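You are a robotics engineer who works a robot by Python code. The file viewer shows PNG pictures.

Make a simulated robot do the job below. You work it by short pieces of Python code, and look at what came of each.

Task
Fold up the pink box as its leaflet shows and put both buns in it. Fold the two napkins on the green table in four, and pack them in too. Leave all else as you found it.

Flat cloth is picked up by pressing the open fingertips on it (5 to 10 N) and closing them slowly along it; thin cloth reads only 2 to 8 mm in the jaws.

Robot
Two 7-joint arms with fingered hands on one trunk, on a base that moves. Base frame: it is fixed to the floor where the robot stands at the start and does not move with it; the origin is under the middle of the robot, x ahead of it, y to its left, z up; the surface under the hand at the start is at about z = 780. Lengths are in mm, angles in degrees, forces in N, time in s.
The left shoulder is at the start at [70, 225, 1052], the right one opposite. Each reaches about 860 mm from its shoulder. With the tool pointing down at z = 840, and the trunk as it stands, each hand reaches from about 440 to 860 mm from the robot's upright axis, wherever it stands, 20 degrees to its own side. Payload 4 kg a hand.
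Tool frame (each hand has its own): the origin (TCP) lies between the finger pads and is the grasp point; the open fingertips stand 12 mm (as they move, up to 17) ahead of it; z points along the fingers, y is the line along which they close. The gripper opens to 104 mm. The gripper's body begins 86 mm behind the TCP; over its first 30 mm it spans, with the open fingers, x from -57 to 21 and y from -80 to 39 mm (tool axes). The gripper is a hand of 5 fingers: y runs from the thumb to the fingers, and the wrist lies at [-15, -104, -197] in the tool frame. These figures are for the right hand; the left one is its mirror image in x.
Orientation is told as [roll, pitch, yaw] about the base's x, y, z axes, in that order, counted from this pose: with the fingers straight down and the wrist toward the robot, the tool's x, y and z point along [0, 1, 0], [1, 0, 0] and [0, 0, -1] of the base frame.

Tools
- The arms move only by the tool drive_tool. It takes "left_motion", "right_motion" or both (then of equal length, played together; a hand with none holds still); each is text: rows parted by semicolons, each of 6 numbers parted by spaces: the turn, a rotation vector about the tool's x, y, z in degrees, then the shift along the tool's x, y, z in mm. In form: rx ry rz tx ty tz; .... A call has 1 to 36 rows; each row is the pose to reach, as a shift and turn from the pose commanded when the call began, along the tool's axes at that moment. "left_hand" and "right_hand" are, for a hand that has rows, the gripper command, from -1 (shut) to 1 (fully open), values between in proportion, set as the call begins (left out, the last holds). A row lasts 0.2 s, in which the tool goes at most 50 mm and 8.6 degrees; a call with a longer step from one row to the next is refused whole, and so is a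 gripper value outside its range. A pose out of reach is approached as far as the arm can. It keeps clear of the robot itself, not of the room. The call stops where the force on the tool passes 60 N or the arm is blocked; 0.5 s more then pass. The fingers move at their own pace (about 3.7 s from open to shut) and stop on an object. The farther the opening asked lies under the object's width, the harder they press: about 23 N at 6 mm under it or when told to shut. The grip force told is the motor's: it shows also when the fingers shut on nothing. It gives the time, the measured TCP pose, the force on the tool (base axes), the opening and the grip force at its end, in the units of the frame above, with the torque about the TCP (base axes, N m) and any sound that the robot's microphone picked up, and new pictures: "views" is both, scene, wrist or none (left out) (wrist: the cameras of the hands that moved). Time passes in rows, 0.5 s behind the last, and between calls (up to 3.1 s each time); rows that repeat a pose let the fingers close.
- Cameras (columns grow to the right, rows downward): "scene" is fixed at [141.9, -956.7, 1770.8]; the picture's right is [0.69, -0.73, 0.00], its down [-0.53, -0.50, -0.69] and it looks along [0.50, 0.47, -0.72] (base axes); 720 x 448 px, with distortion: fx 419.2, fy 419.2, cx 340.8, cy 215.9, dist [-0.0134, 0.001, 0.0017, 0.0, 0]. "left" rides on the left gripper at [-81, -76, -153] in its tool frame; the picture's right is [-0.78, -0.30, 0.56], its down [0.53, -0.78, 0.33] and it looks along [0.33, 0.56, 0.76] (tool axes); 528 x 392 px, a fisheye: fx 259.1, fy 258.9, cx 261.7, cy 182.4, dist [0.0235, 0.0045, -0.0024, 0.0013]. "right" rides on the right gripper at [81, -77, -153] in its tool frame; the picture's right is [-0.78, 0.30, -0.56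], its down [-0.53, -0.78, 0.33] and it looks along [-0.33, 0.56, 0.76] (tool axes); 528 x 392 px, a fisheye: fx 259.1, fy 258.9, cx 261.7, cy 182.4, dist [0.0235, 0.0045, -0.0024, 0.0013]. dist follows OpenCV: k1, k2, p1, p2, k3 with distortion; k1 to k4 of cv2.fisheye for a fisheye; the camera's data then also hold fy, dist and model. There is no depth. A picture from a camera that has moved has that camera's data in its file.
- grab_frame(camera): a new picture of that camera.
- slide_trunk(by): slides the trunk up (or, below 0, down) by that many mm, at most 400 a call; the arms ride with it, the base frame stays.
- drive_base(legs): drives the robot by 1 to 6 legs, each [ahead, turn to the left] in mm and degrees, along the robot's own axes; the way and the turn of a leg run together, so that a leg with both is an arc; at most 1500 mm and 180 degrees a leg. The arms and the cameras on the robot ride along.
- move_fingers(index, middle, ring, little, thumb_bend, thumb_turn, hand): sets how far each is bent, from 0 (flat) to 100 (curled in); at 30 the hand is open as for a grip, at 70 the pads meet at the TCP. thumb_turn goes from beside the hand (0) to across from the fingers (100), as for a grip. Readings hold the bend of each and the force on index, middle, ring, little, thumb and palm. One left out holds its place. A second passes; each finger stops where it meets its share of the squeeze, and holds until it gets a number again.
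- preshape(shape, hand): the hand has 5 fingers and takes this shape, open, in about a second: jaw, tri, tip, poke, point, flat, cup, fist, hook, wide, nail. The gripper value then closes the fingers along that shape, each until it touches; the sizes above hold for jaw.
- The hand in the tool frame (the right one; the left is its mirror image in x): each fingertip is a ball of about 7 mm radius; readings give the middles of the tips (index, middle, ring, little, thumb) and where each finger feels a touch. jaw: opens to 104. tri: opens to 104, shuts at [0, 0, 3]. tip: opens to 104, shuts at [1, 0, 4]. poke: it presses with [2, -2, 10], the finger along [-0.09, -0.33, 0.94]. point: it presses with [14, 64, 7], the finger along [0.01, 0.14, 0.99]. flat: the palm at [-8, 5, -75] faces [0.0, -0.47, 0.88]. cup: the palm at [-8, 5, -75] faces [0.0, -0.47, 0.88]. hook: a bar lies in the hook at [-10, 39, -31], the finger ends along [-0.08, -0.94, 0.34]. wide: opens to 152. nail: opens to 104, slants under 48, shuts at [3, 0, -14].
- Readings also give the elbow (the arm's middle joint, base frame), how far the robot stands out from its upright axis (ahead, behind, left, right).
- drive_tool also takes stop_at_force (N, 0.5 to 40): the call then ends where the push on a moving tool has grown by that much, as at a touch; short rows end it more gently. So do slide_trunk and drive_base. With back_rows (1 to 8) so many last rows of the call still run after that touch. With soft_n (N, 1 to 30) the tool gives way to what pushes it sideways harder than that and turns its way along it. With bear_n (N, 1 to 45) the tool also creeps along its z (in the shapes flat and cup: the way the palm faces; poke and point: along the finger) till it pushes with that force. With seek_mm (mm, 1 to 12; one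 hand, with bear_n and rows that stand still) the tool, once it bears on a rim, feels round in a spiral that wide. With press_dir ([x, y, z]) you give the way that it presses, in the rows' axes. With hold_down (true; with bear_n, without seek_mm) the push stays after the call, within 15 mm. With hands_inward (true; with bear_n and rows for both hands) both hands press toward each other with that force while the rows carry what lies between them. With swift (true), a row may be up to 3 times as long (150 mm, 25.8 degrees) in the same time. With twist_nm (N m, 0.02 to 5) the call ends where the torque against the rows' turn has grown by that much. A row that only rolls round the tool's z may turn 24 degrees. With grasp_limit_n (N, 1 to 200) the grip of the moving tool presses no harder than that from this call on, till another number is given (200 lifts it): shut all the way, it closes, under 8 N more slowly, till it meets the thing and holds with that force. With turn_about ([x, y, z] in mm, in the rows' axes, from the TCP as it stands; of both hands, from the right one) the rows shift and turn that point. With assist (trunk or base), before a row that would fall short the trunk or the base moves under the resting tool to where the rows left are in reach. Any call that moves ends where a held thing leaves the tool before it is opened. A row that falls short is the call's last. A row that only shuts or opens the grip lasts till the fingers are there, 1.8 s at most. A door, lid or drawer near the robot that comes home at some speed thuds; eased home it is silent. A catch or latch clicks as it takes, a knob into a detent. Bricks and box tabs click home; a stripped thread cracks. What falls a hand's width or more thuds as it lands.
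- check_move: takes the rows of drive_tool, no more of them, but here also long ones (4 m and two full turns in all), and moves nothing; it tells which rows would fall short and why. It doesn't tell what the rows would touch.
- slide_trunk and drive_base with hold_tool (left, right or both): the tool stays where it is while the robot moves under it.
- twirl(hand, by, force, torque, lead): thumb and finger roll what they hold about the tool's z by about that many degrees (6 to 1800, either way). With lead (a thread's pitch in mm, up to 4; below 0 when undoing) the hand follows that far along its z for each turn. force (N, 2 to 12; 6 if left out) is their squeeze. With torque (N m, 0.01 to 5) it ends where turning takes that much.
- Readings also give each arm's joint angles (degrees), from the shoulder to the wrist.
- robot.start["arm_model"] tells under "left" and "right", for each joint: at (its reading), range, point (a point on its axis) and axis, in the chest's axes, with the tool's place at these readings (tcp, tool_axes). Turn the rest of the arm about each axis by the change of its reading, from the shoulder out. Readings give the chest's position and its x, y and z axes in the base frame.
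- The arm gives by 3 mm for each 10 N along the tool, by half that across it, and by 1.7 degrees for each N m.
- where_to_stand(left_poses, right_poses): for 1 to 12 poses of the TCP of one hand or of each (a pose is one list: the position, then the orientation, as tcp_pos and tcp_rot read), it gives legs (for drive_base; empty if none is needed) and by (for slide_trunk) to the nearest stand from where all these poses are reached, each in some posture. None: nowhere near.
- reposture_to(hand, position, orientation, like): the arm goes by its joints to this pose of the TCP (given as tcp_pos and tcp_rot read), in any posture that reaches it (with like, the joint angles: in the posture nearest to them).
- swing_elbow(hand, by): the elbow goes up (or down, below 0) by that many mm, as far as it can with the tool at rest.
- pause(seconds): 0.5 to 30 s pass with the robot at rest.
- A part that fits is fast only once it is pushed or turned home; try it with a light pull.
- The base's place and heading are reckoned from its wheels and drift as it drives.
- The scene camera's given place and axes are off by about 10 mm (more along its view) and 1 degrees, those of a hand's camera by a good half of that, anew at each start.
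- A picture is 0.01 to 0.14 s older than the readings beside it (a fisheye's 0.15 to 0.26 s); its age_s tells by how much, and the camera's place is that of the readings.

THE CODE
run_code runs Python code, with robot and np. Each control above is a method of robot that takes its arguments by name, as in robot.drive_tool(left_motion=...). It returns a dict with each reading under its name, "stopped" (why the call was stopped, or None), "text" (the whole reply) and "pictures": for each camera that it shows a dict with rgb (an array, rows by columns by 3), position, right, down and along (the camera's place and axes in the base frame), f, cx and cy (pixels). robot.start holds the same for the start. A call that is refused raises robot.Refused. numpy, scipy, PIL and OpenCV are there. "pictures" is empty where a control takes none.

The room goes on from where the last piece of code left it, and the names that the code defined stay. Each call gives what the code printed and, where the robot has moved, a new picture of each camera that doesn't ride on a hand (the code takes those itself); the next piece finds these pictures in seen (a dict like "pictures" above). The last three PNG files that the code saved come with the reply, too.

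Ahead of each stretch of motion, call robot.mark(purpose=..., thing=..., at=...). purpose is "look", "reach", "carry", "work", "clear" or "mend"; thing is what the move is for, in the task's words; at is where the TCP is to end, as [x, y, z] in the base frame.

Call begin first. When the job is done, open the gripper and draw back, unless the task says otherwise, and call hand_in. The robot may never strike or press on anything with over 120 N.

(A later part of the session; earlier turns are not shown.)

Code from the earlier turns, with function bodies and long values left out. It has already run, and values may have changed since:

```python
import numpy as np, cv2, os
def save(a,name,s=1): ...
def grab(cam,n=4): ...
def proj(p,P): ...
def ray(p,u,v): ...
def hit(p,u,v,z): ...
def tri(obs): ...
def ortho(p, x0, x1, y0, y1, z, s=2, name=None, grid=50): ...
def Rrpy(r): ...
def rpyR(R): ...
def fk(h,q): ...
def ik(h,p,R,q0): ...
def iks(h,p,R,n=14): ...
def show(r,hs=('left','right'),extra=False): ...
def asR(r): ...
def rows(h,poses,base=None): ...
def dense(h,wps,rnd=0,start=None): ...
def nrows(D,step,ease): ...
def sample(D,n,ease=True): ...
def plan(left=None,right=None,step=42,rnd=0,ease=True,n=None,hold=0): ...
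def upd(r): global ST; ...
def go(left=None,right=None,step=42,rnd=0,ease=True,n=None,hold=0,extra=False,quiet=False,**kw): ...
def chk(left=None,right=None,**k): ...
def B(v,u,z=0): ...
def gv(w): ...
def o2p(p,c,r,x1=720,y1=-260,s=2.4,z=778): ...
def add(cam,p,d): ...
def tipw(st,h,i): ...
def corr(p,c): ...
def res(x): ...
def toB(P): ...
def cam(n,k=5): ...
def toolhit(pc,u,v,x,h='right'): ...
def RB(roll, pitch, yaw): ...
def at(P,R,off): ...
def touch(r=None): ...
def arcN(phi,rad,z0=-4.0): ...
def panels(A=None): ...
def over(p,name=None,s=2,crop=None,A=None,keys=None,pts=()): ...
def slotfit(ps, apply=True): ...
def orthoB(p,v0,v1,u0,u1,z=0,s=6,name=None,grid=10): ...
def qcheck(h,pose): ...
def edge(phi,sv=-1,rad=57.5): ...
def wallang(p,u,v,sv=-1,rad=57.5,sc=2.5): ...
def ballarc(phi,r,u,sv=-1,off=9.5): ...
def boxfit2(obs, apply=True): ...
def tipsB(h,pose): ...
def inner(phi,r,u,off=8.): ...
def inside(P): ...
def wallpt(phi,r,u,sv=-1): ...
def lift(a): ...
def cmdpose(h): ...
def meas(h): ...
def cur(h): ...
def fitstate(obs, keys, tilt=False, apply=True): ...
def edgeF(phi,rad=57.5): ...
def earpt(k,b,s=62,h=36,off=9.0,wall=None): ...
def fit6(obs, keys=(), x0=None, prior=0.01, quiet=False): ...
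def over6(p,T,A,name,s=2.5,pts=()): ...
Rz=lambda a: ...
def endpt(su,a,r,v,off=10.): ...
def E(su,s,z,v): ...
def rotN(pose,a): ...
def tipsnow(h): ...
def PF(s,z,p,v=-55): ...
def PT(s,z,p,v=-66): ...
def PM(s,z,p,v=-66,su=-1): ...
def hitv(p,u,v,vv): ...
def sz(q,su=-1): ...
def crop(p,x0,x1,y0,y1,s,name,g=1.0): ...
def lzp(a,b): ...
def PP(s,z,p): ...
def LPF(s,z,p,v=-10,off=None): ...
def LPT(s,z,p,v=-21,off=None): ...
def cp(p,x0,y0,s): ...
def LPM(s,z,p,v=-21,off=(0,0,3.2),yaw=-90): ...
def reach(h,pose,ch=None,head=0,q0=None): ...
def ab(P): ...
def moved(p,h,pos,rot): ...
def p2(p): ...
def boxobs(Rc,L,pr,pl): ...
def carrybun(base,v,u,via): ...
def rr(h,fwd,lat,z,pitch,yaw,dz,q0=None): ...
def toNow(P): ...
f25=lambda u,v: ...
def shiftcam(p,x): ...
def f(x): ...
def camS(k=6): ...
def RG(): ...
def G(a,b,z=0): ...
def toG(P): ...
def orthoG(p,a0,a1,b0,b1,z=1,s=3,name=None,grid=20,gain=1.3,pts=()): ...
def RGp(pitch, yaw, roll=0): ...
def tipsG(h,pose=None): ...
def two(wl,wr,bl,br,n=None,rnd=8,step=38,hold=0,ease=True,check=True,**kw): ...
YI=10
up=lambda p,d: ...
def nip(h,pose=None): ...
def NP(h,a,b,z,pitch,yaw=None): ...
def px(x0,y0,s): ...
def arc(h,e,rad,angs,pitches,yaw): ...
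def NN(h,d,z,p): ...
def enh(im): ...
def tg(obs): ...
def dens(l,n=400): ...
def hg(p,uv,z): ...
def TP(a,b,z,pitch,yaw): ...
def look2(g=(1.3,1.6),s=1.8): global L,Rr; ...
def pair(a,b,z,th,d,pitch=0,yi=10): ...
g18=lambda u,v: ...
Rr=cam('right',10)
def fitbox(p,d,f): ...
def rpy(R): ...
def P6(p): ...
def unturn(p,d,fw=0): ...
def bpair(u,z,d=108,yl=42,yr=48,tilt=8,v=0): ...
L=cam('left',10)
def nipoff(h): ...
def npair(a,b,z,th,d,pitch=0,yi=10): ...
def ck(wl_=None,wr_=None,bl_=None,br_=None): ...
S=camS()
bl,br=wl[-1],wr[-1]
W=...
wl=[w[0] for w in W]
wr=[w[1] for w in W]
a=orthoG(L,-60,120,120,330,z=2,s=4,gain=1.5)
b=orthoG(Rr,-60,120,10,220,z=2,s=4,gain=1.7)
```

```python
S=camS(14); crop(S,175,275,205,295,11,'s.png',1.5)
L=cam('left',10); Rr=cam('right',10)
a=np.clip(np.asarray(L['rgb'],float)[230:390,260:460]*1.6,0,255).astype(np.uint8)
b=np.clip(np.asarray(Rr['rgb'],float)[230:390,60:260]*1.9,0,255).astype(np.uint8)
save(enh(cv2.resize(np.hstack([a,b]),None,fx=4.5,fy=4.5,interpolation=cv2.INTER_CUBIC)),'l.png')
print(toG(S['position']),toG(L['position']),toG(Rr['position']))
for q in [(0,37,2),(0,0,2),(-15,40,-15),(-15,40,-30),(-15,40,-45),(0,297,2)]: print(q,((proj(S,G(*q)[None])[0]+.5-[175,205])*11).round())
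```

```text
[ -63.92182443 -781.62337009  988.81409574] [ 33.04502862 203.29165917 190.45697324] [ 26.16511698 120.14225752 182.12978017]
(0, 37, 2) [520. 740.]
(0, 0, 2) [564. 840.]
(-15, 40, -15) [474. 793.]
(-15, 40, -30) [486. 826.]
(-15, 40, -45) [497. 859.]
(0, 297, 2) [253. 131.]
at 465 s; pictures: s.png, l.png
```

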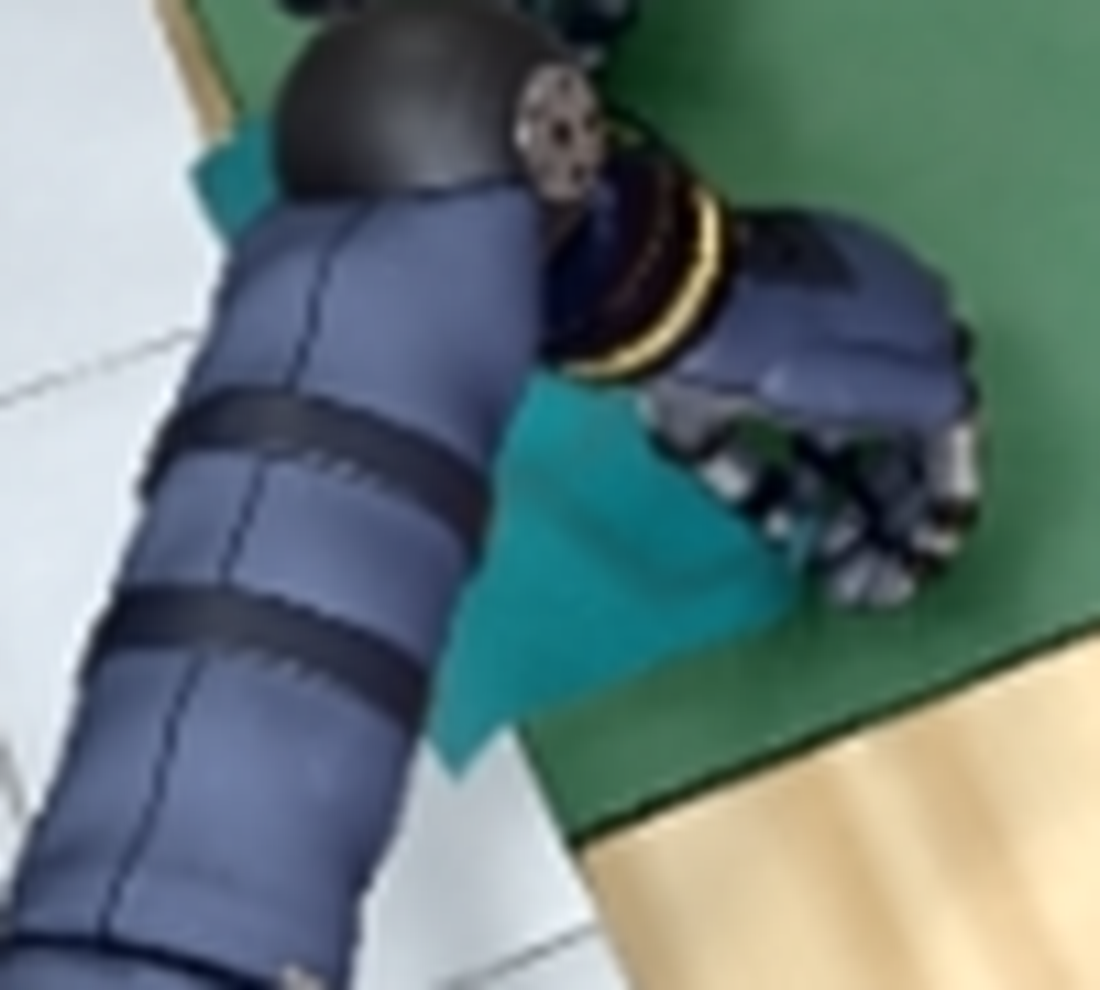

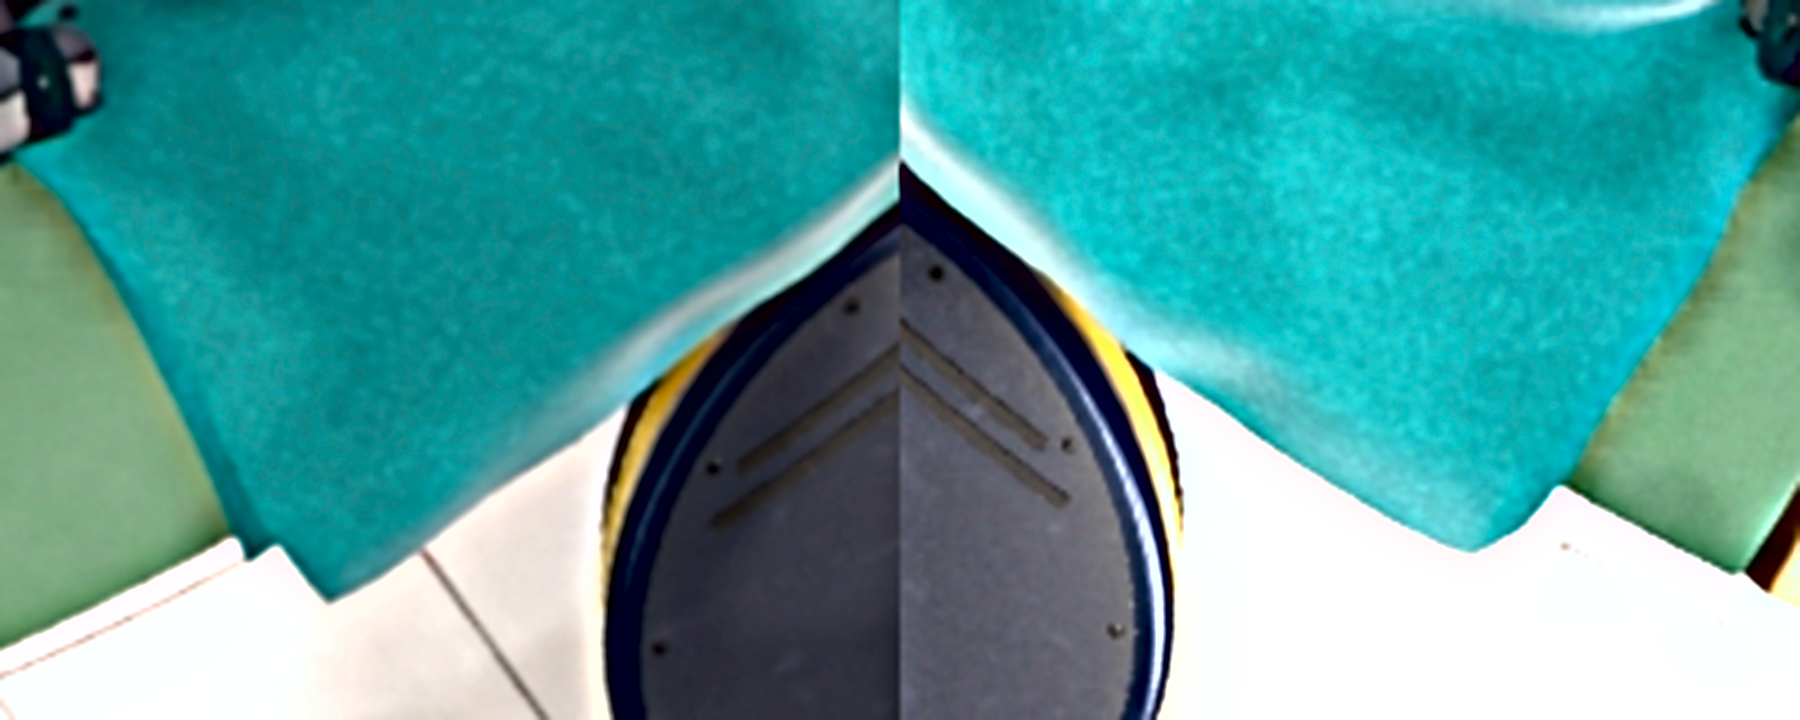

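```python
fl=px(260,230,4.5); fr=px(60,230,4.5); fs=px(175,205,11)
print('top L',tg([(L,*fl(330,601)),(S,*fs(192,172))]),'top R',tg([(Rr,*fr(572,551)),(S,*fs(457,780))]))
print('edge R',tg([(Rr,*fr(662,486)),(S,*fs(512,722))]),'bottom L',hg(L,fl(248,559),2))
# the hanging picture of before is gone; line of the drooping edge by the two hand cameras
lineL=np.array([(330,601),(480,505),(620,408),(735,322),(830,262),(898,205)],float); lineR=np.array([(0,162),(130,272),(255,368),(400,460),(572,551)],float)
dL=dens(lineL)
for q in lineR[:2]:
    best=min(((sum(tri([(L,*fl(*u)),(Rr,*fr(*q))])[1]),tuple(u)) for u in dL)); print(q,np.round(best[1]),tg([(L,*fl(*best[1])),(Rr,*fr(*q))]))
```

```text
top L (array([-20.2, 292.1,  -1.8]), array([0.1, 0.1])) top R (array([-18.6,  39.8,  -7.1]), array([0.5, 0.5]))
edge R (array([ 0.3, 39.7,  6.7]), array([0.5, 0.5])) bottom L [-5.5, 298.4]
[  0. 162.] [779. 294.] (array([-113.3,  202.8, -365.1]), array([0., 0.]))
[130. 272.] [898. 205.] (array([-129.7,  129.7, -422.4]), array([2.6, 2.6]))
at 465 s; pictures: none, as the robot has not moved
```

```python
bl,br=wl[-1],wr[-1]
W=[npair(70,165,48,0,214,7),npair(25,165,80,0,214,3),npair(-14,165,78,0,214,3),npair(-10,165,62,0,214,3),npair(28,165,55,0,214,2),npair(56,165,32,0,214,0),npair(68,165,14,0,214,-3)]
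wl=[w[0] for w in W]; wr=[w[1] for w in W]
robot.mark(purpose='mend',thing='teal napkin',at=list(wr[-1][0]))
r=two(wl,wr,bl,br,step=17,rnd=6)
look2(); print(nip('left'),nip('right'))
a=orthoG(L,-60,120,120,330,z=2,s=4,gain=1.5); b=orthoG(Rr,-60,120,10,220,z=2,s=4,gain=1.7)
save(np.hstack([a,b]),'o.png')
S=camS(10); crop(S,175,275,205,295,11,'s.png',1.5)
```

```text
t 469.1 stopped: None
  left [580.8, -3.8, 797.8] [0.5, -2.9, -27.5] F [-1.1, -3.8, 3.5] w 0.0 gf 22.9 ff [0.1, 0.0, 0.0, 0.0, 0.1, 0.0]
    tips [[-6.9, 2.0, 3.8], [7.7, 1.1, 3.8], [28.2, -1.1, -0.2], [42.9, 1.0, -11.9], [-2.3, -12.3, 2.9]] bend [70.0, 71.0, 72.0, 72.0, 67.0, 100.0] q [35.5, 36.8, -61.5, 116.9, 15.3, -77.2, 57.5] elb [439.0, 366.0, 953.0]
  right [506.3, -203.6, 795.8] [0.4, -3.1, -7.5] F [0.7, 2.5, 1.0] w 3.7 gf 22.5 ff [0.0, 0.0, 0.0, 0.0, 0.0, 0.1]
    tips [[8.2, 10.3, 3.7], [-9.9, 9.6, 4.4], [-28.0, 4.2, 0.2], [-43.1, 6.5, -12.0], [2.3, 1.0, -1.3]] bend [68.0, 69.0, 71.0, 71.0, 71.0, 100.0] q [29.4, 37.0, -55.1, 118.3, 15.2, -75.3, 51.5] elb [156.0, -403.0, 939.0]
  > left joints allow a turn about the tool's z of: [230.0, -70.0]
  > right joints allow a turn about the tool's z of: [60.0, -230.0]
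[ 68.  271.7  14.5] [67.9 58.8 13.1]
at 485 s; pictures: scene, lr.png, o.png, s.png
```

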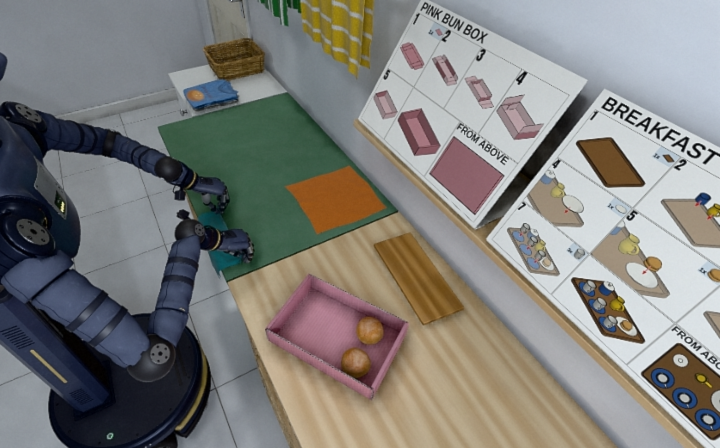

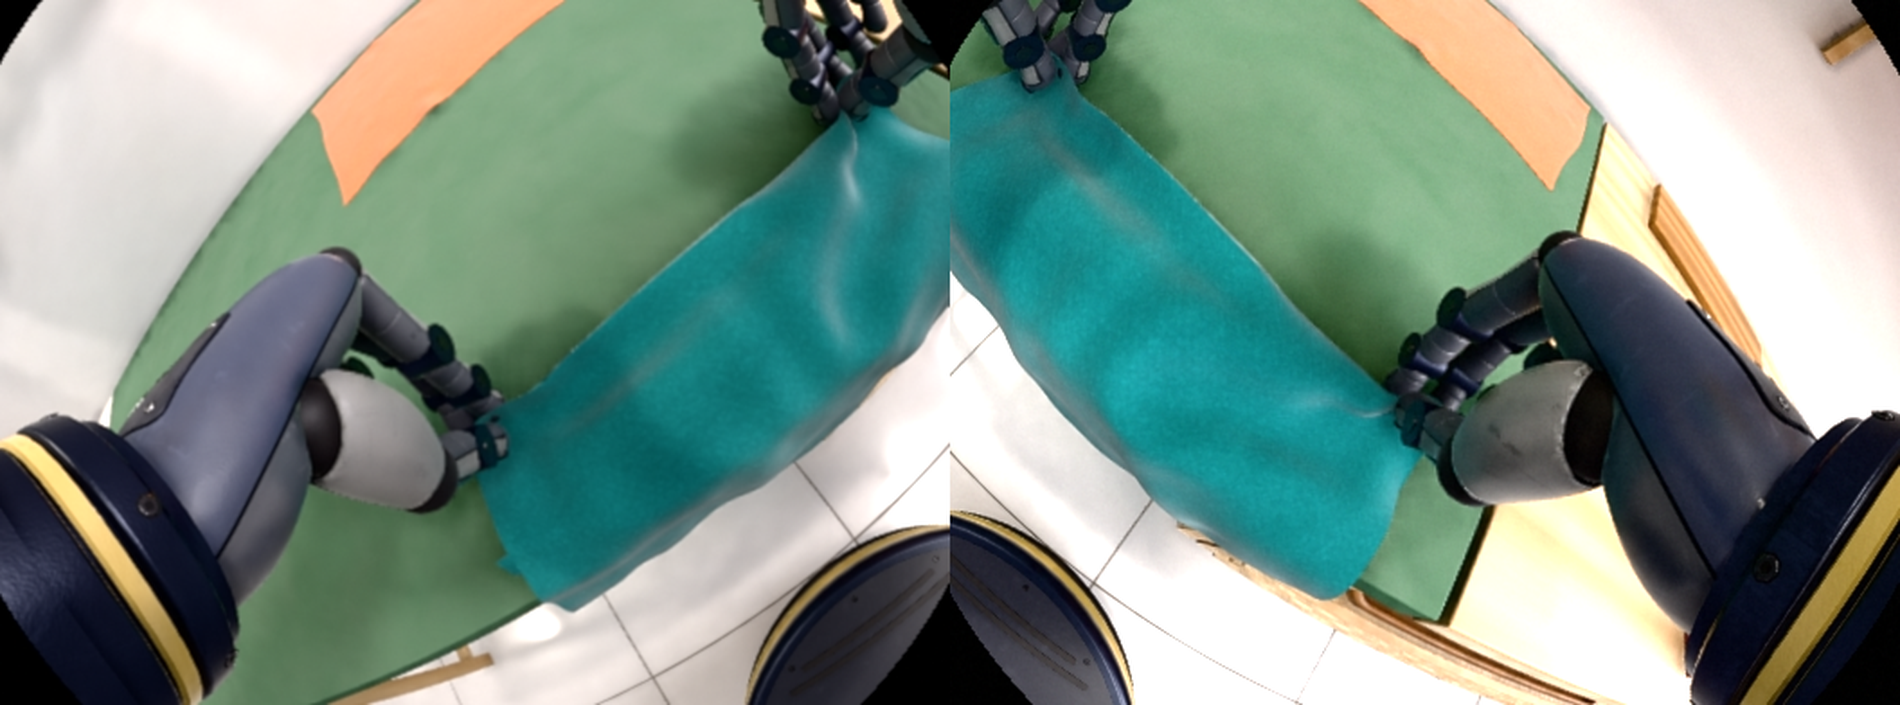

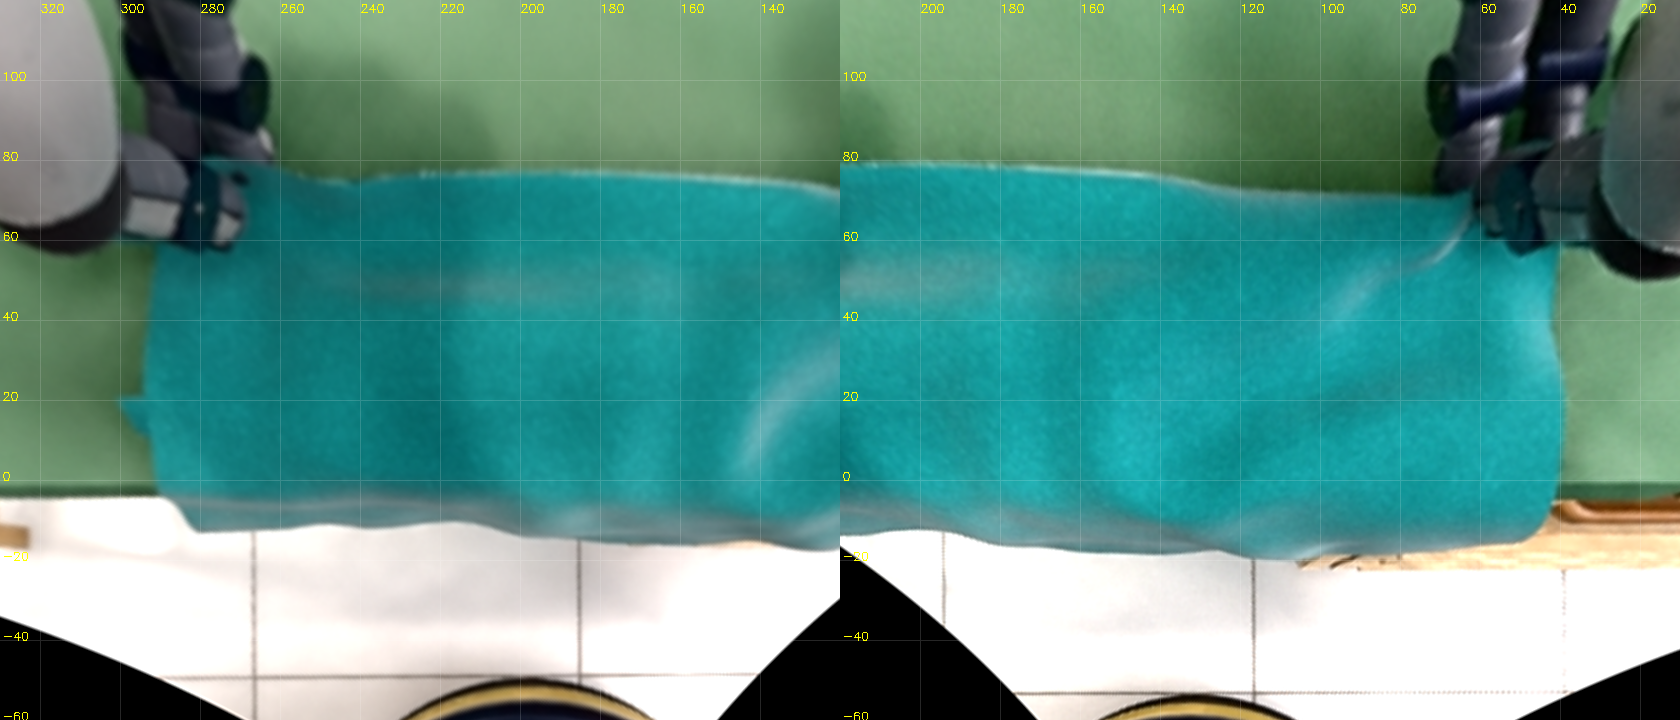

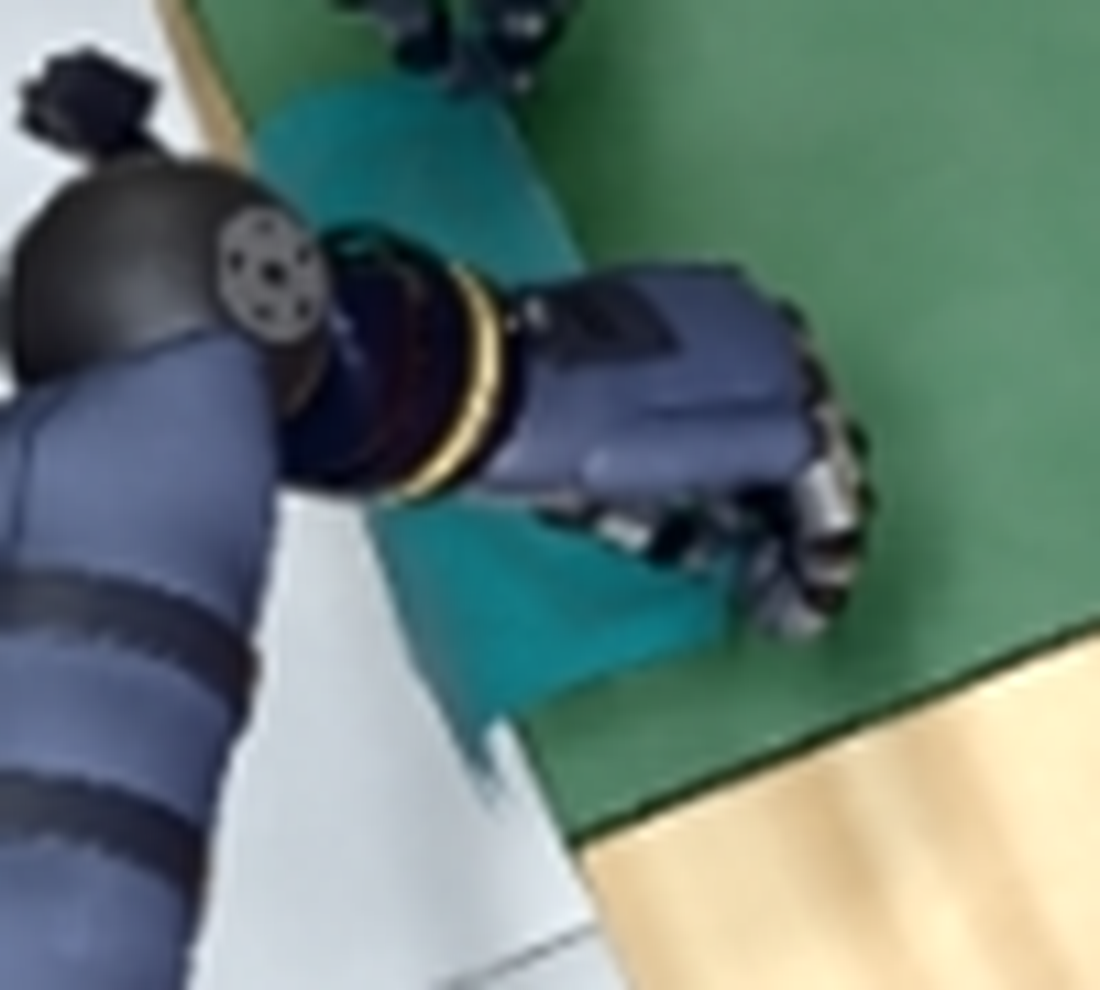

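```python
bl,br=wl[-1],wr[-1]
W=[npair(62,165,70,0,214,0),npair(35,165,140,0,214,3),npair(-22,165,140,0,214,5),npair(-26,165,62,0,214,3)]
wl=[w[0] for w in W]; wr=[w[1] for w in W]
robot.mark(purpose='mend',thing='teal napkin',at=list(wr[-1][0]))
r=two(wl,wr,bl,br,step=22,rnd=8)
look2(); print(nip('left'),nip('right'))
S=camS(6); crop(S,165,265,205,295,11,'s.png',1.5)
```

```text
t 489.3 stopped: None
  left [491.5, 24.1, 845.2] [-0.7, 3.0, -27.5] F [0.6, -6.5, 1.6] w 0.0 gf 23.0 ff [0.1, 0.0, 0.0, 0.1, 0.0, 0.1]
    tips [[-6.9, 2.0, 3.8], [7.7, 1.1, 3.8], [28.2, -1.1, -0.2], [42.9, 1.0, -11.9], [-2.3, -12.3, 2.9]] bend [70.0, 71.0, 72.0, 72.0, 67.0, 100.0] q [35.4, 39.7, -61.4, 135.2, 21.6, -94.0, 63.5] elb [437.0, 380.0, 960.0]
  right [417.9, -177.2, 844.5] [1.3, 3.1, -7.3] F [-0.4, 2.5, 2.3] w 3.4 gf 23.3 ff [0.0, 0.0, 0.0, 0.0, 0.0, 0.0]
    tips [[8.2, 10.3, 3.7], [-9.9, 9.6, 4.4], [-28.0, 4.2, 0.2], [-42.5, 5.0, -11.9], [2.3, 1.0, -1.3]] bend [67.0, 69.0, 71.0, 71.0, 71.0, 100.0] q [28.7, 40.8, -54.4, 136.7, 21.7, -92.3, 57.0] elb [142.0, -418.0, 948.0]
  > left joints allow a turn about the tool's z of: [250.0, -30.0]
  > right joints allow a turn about the tool's z of: [30.0, -250.0]
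[-26.  271.3  62.5] [-24.7  57.2  61.2]
at 489 s; pictures: scene, lr.png, s.png
```

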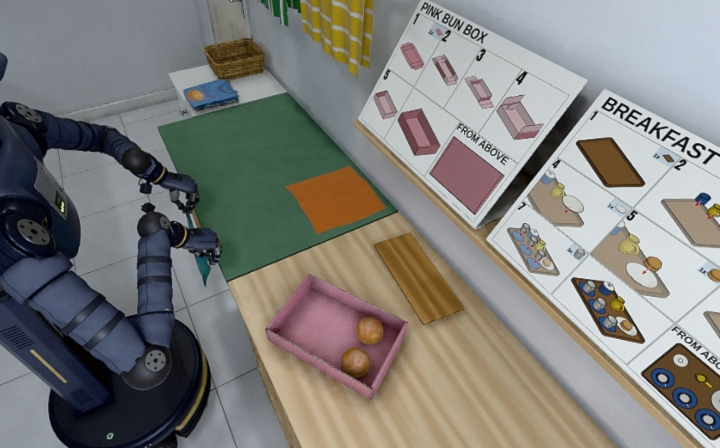

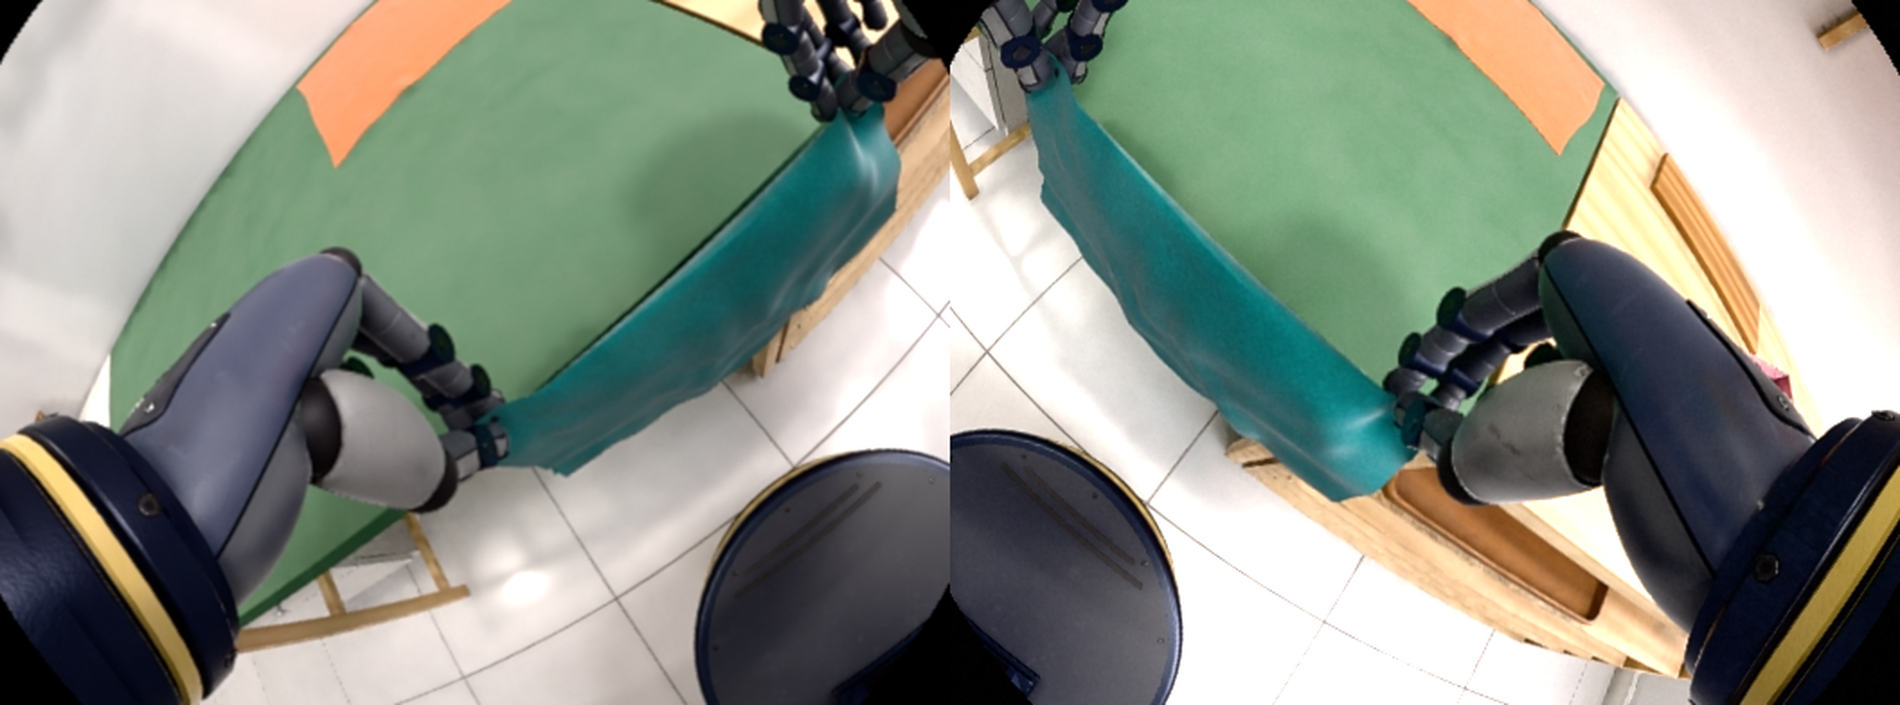

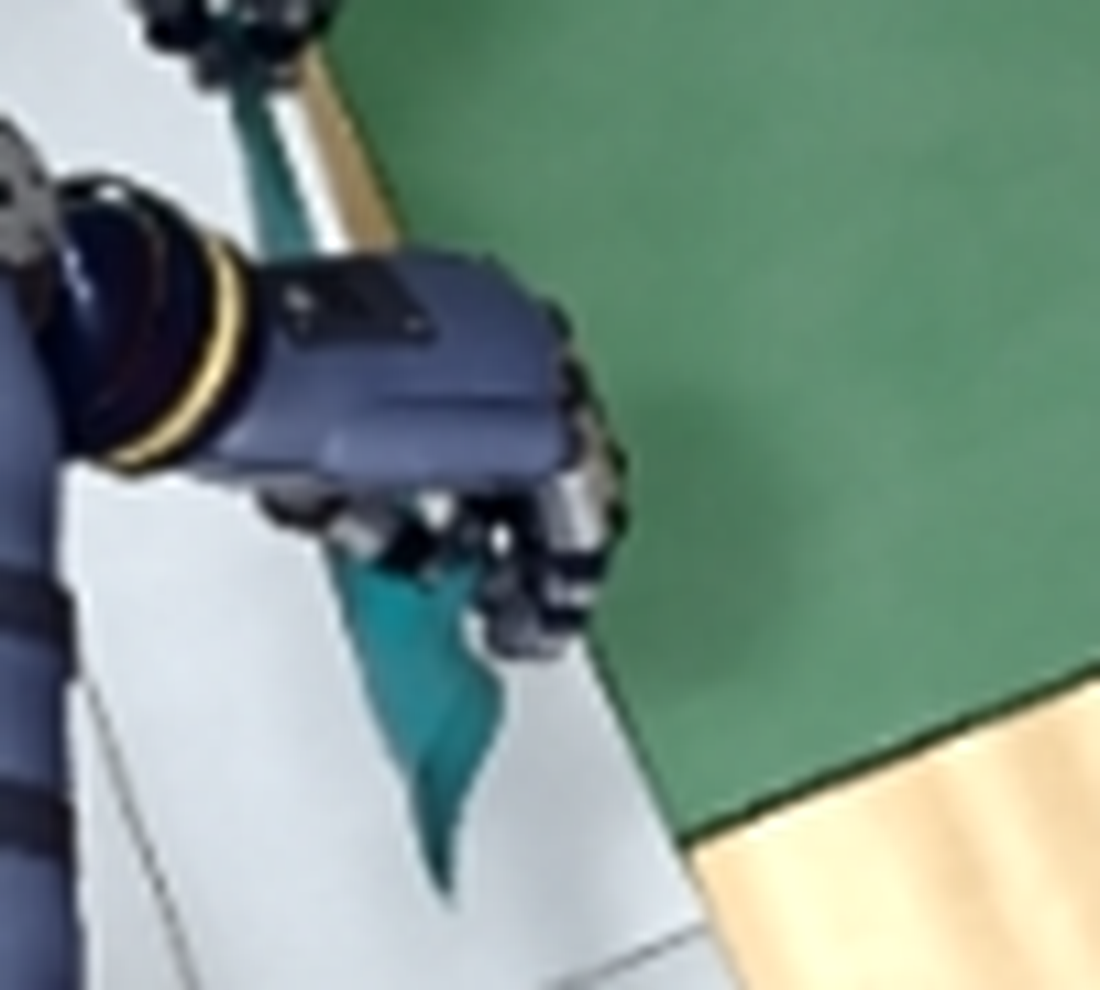

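```python
bl,br=wl[-1],wr[-1]
W=[npair(8,165,52,0,214,3),npair(42,165,38,0,214,3),npair(60,165,22,0,214,3),npair(69,165,14,0,214,2)]
wl=[w[0] for w in W]; wr=[w[1] for w in W]
robot.mark(purpose='carry',thing='teal napkin',at=list(wr[-1][0]))
r=two(wl,wr,bl,br,step=16,rnd=6)
look2(); print(nip('left'),nip('right'))
a=orthoG(L,-60,120,120,330,z=2,s=4,gain=1.5); b=orthoG(Rr,-60,120,10,220,z=2,s=4,gain=1.7)
save(np.hstack([a,b]),'o.png')
S=camS(6); crop(S,175,275,205,295,11,'s.png',1.5)
```

```text
t 491.5 stopped: None
  left [582.1, -4.7, 797.8] [-0.6, 2.1, -27.5] F [-0.2, -1.6, 0.7] w 0.0 gf 23.1 ff [0.0, 0.1, 0.0, 0.0, 0.0, 0.0]
    tips [[-6.9, 2.0, 3.8], [7.7, 1.1, 3.8], [28.2, -1.1, -0.2], [42.9, 1.0, -11.9], [-2.3, -12.3, 2.9]] bend [70.0, 71.0, 72.0, 72.0, 67.0, 100.0] q [38.5, 36.2, -61.4, 114.2, 22.7, -78.7, 56.0] elb [450.0, 359.0, 961.0]
  right [508.2, -204.7, 795.8] [1.2, 2.0, -7.3] F [0.3, 2.9, 1.5] w 3.4 gf 23.1 ff [0.2, 0.0, 0.0, 0.1, 0.0, 0.0]
    tips [[8.2, 10.3, 3.7], [-9.9, 9.6, 4.4], [-28.0, 4.2, 0.2], [-42.5, 5.0, -11.9], [2.3, 1.0, -1.3]] bend [67.0, 69.0, 71.0, 71.0, 71.0, 100.0] q [32.7, 36.2, -55.1, 115.6, 22.3, -77.8, 49.8] elb [171.0, -405.0, 946.0]
  > left joints allow a turn about the tool's z of: [220.0, -50.0]
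  > right joints allow a turn about the tool's z of: [50.0, -220.0]
[ 69.2 271.2  15. ] [69.7 58.3 12.6]
at 504 s; pictures: scene, lr.png, o.png, s.png
```

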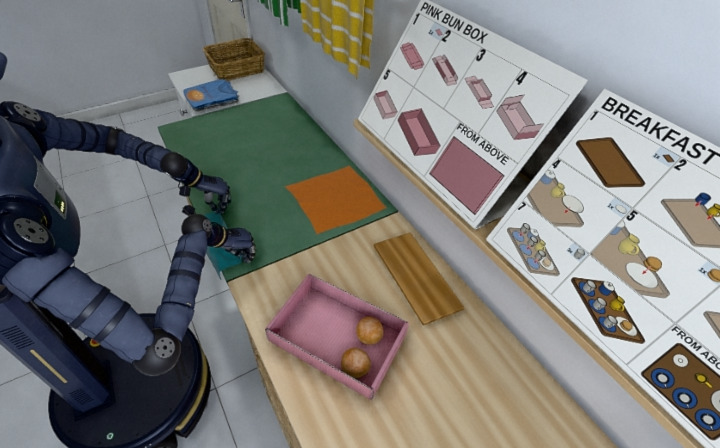

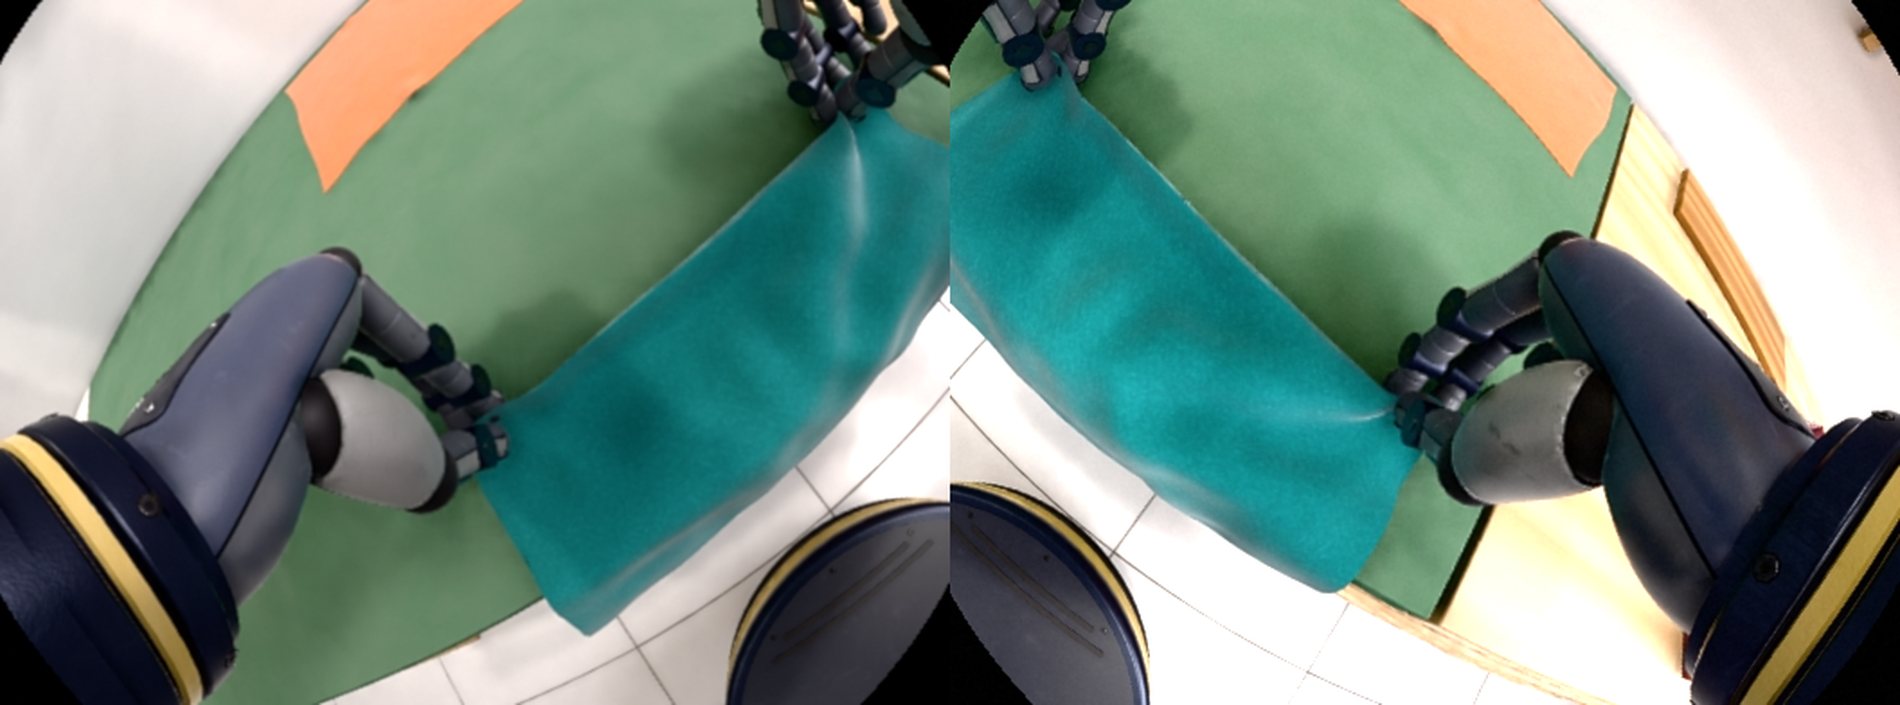

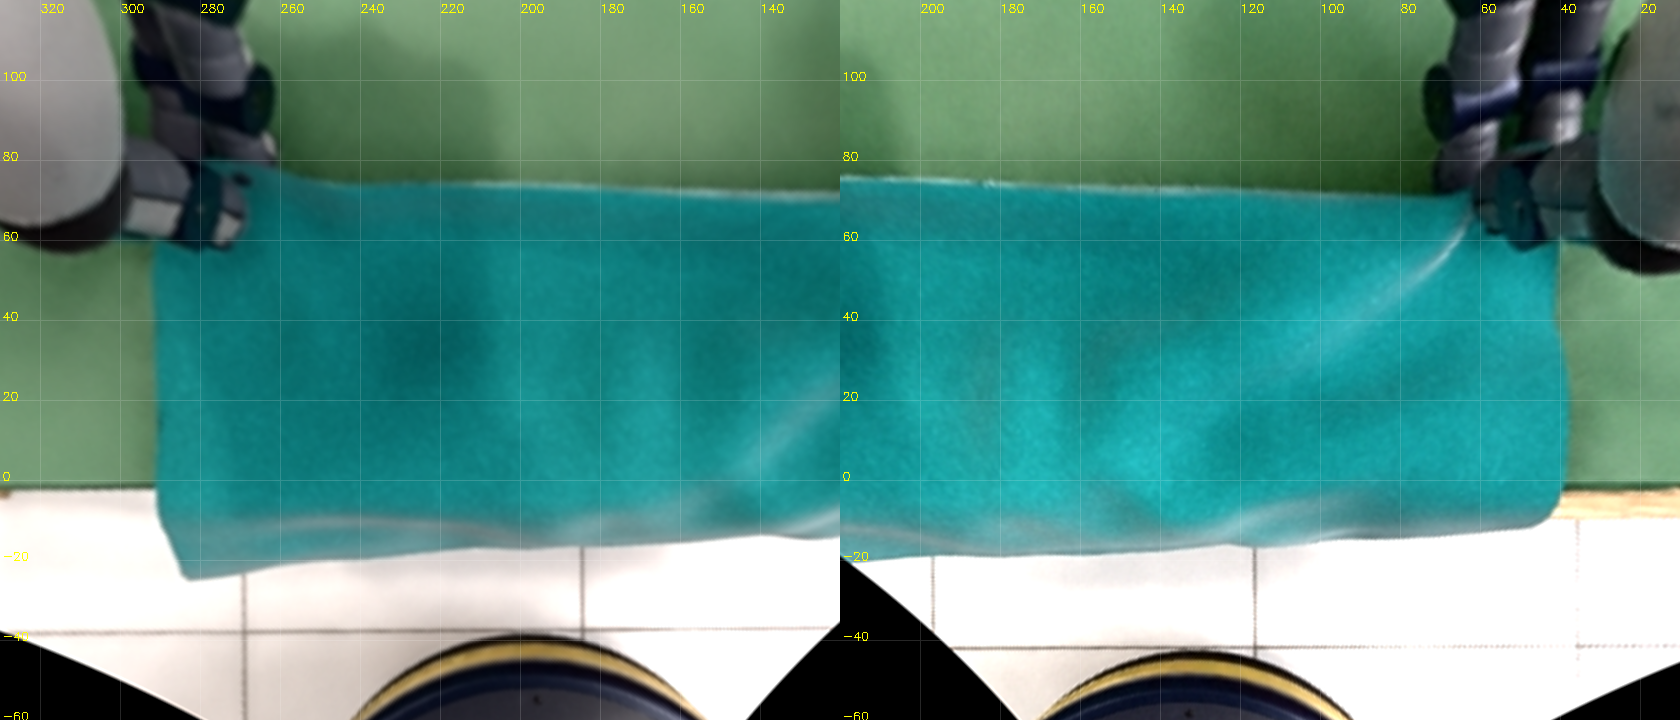

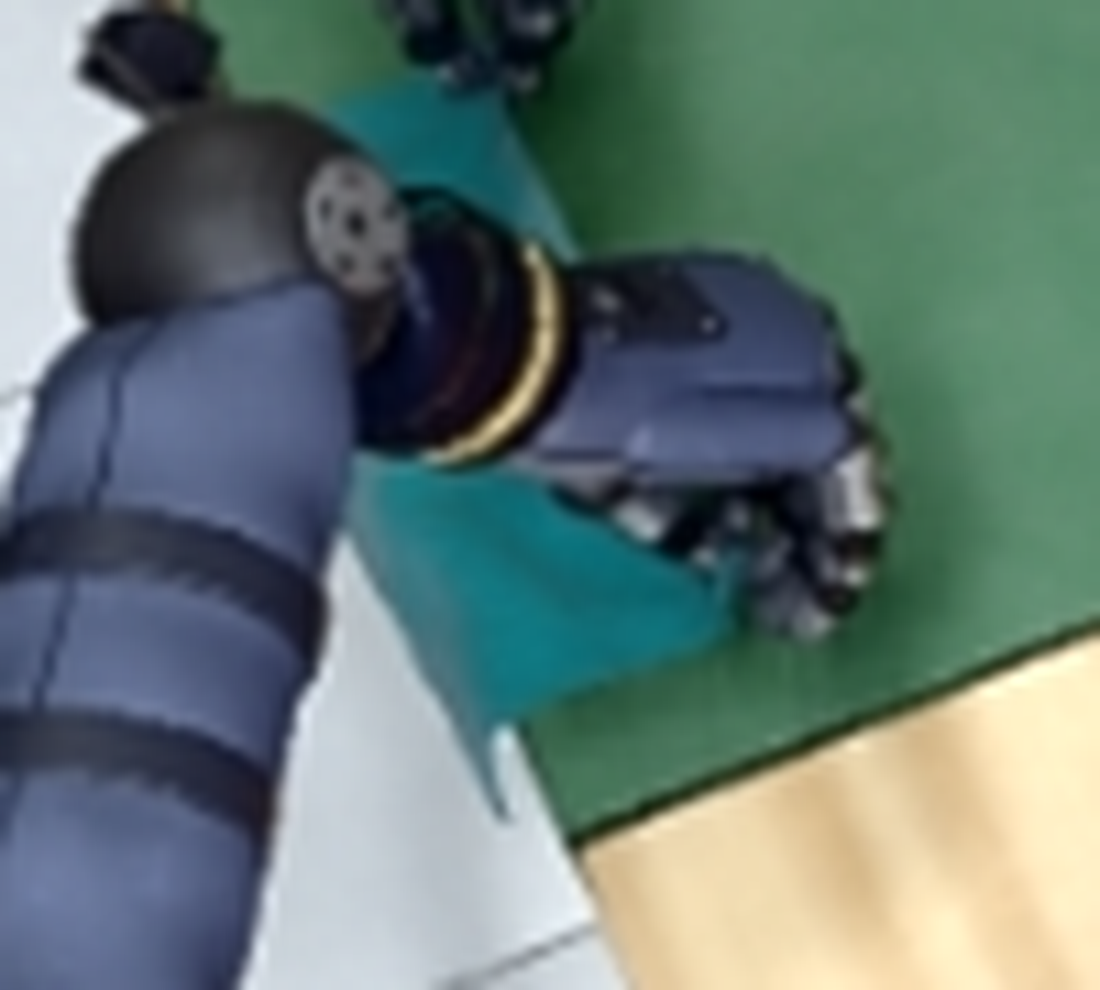

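```python
def TH(h,a,b,z,pitch,yaw=None,off=(0,-22.3,2.6)): return at(G(a,b,z),RGp(pitch,(YI if h=='right' else -YI) if yaw is None else yaw),off)
bl,br=wl[-1],wr[-1]
wl=[TH('left',46,270,17,-8),TH('left',46,269,10.5,-10),TH('left',66,269,10.5,-10)]
wr=[TH('right',44,60,17,-8),TH('right',44,61,10.5,-10),TH('right',64,61,10.5,-10)]
def seq(h,b0,w,ns):
    out=[]; s=b0
    for p,n in zip(w,ns):
        out+=sample(dense(h,[p],0,start=s),n,ease=False); s=p
    return out
m=dict(left_motion=rows('left',seq('left',bl,wl,[4,2,4]),base=bl),right_motion=rows('right',seq('right',br,wr,[4,2,4]),base=br))
t=robot.check_move(**m)['text']; assert t.startswith('every'),t
robot.mark(purpose='work',thing='teal napkin',at=list(wr[-1][0]))
r=upd(robot.drive_tool(**m,left_hand=gv(29),right_hand=gv(29))); show(r,extra=True)
print(tipsG('left'),tipsG('right'))
look2()
a=orthoG(L,-60,120,120,330,z=2,s=4,gain=1.5); b=orthoG(Rr,-60,120,10,220,z=2,s=4,gain=1.7)
save(np.hstack([a,b]),'o.png')
S=camS(6); crop(S,175,275,205,295,11,'s.png',1.5)
```

```text
t 510.5 stopped: None
  left [591.8, -13.2, 797.5] [1.6, -9.9, -27.6] F [-2.6, -1.0, 3.7] w 27.2 gf 0.1 ff [0.0, 0.0, 0.1, 0.0, 0.2, 0.0]
    tips [[-6.0, 21.9, 3.8], [11.0, 22.1, 4.0], [27.1, 21.9, 0.3], [43.7, 25.0, -12.4], [0.6, -23.3, 4.1]] bend [59.0, 59.0, 59.0, 58.0, 61.0, 100.0] q [34.2, 36.4, -63.6, 116.2, 5.9, -73.3, 60.5] elb [434.0, 365.0, 949.0]
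  right [529.5, -203.3, 797.7] [-0.8, -10.1, -7.2] F [-1.7, 2.2, 3.4] w 29.6 gf 0.1 ff [0.0, 0.1, 0.0, 0.1, 0.1, 0.1]
    tips [[6.8, 21.6, 4.7], [-11.1, 22.2, 4.5], [-27.8, 22.0, 1.8], [-42.9, 23.0, -10.8], [0.8, -22.7, 2.6]] bend [59.0, 59.0, 59.0, 59.0, 59.0, 100.0] q [28.9, 35.8, -56.5, 116.3, 7.0, -70.2, 53.3] elb [157.0, -398.0, 935.0]
  > left joints allow a turn about the tool's z of: [240.0, -80.0]
  > right joints allow a turn about the tool's z of: [80.0, -240.0]
[[107.3 255.5  18.4]
 [110.4 272.2  18.7]
 [112.3 288.1  22.7]
 [115.9 303.9  36.2]
 [ 64.6 269.7  10.5]] [[105.   75.7  17.8]
 [108.7  58.2  18.3]
 [111.   41.7  21.2]
 [112.5  26.8  34. ]
 [ 62.8  61.9  12.1]]
at 511 s; pictures: scene, lr.png, o.png, s.png
```

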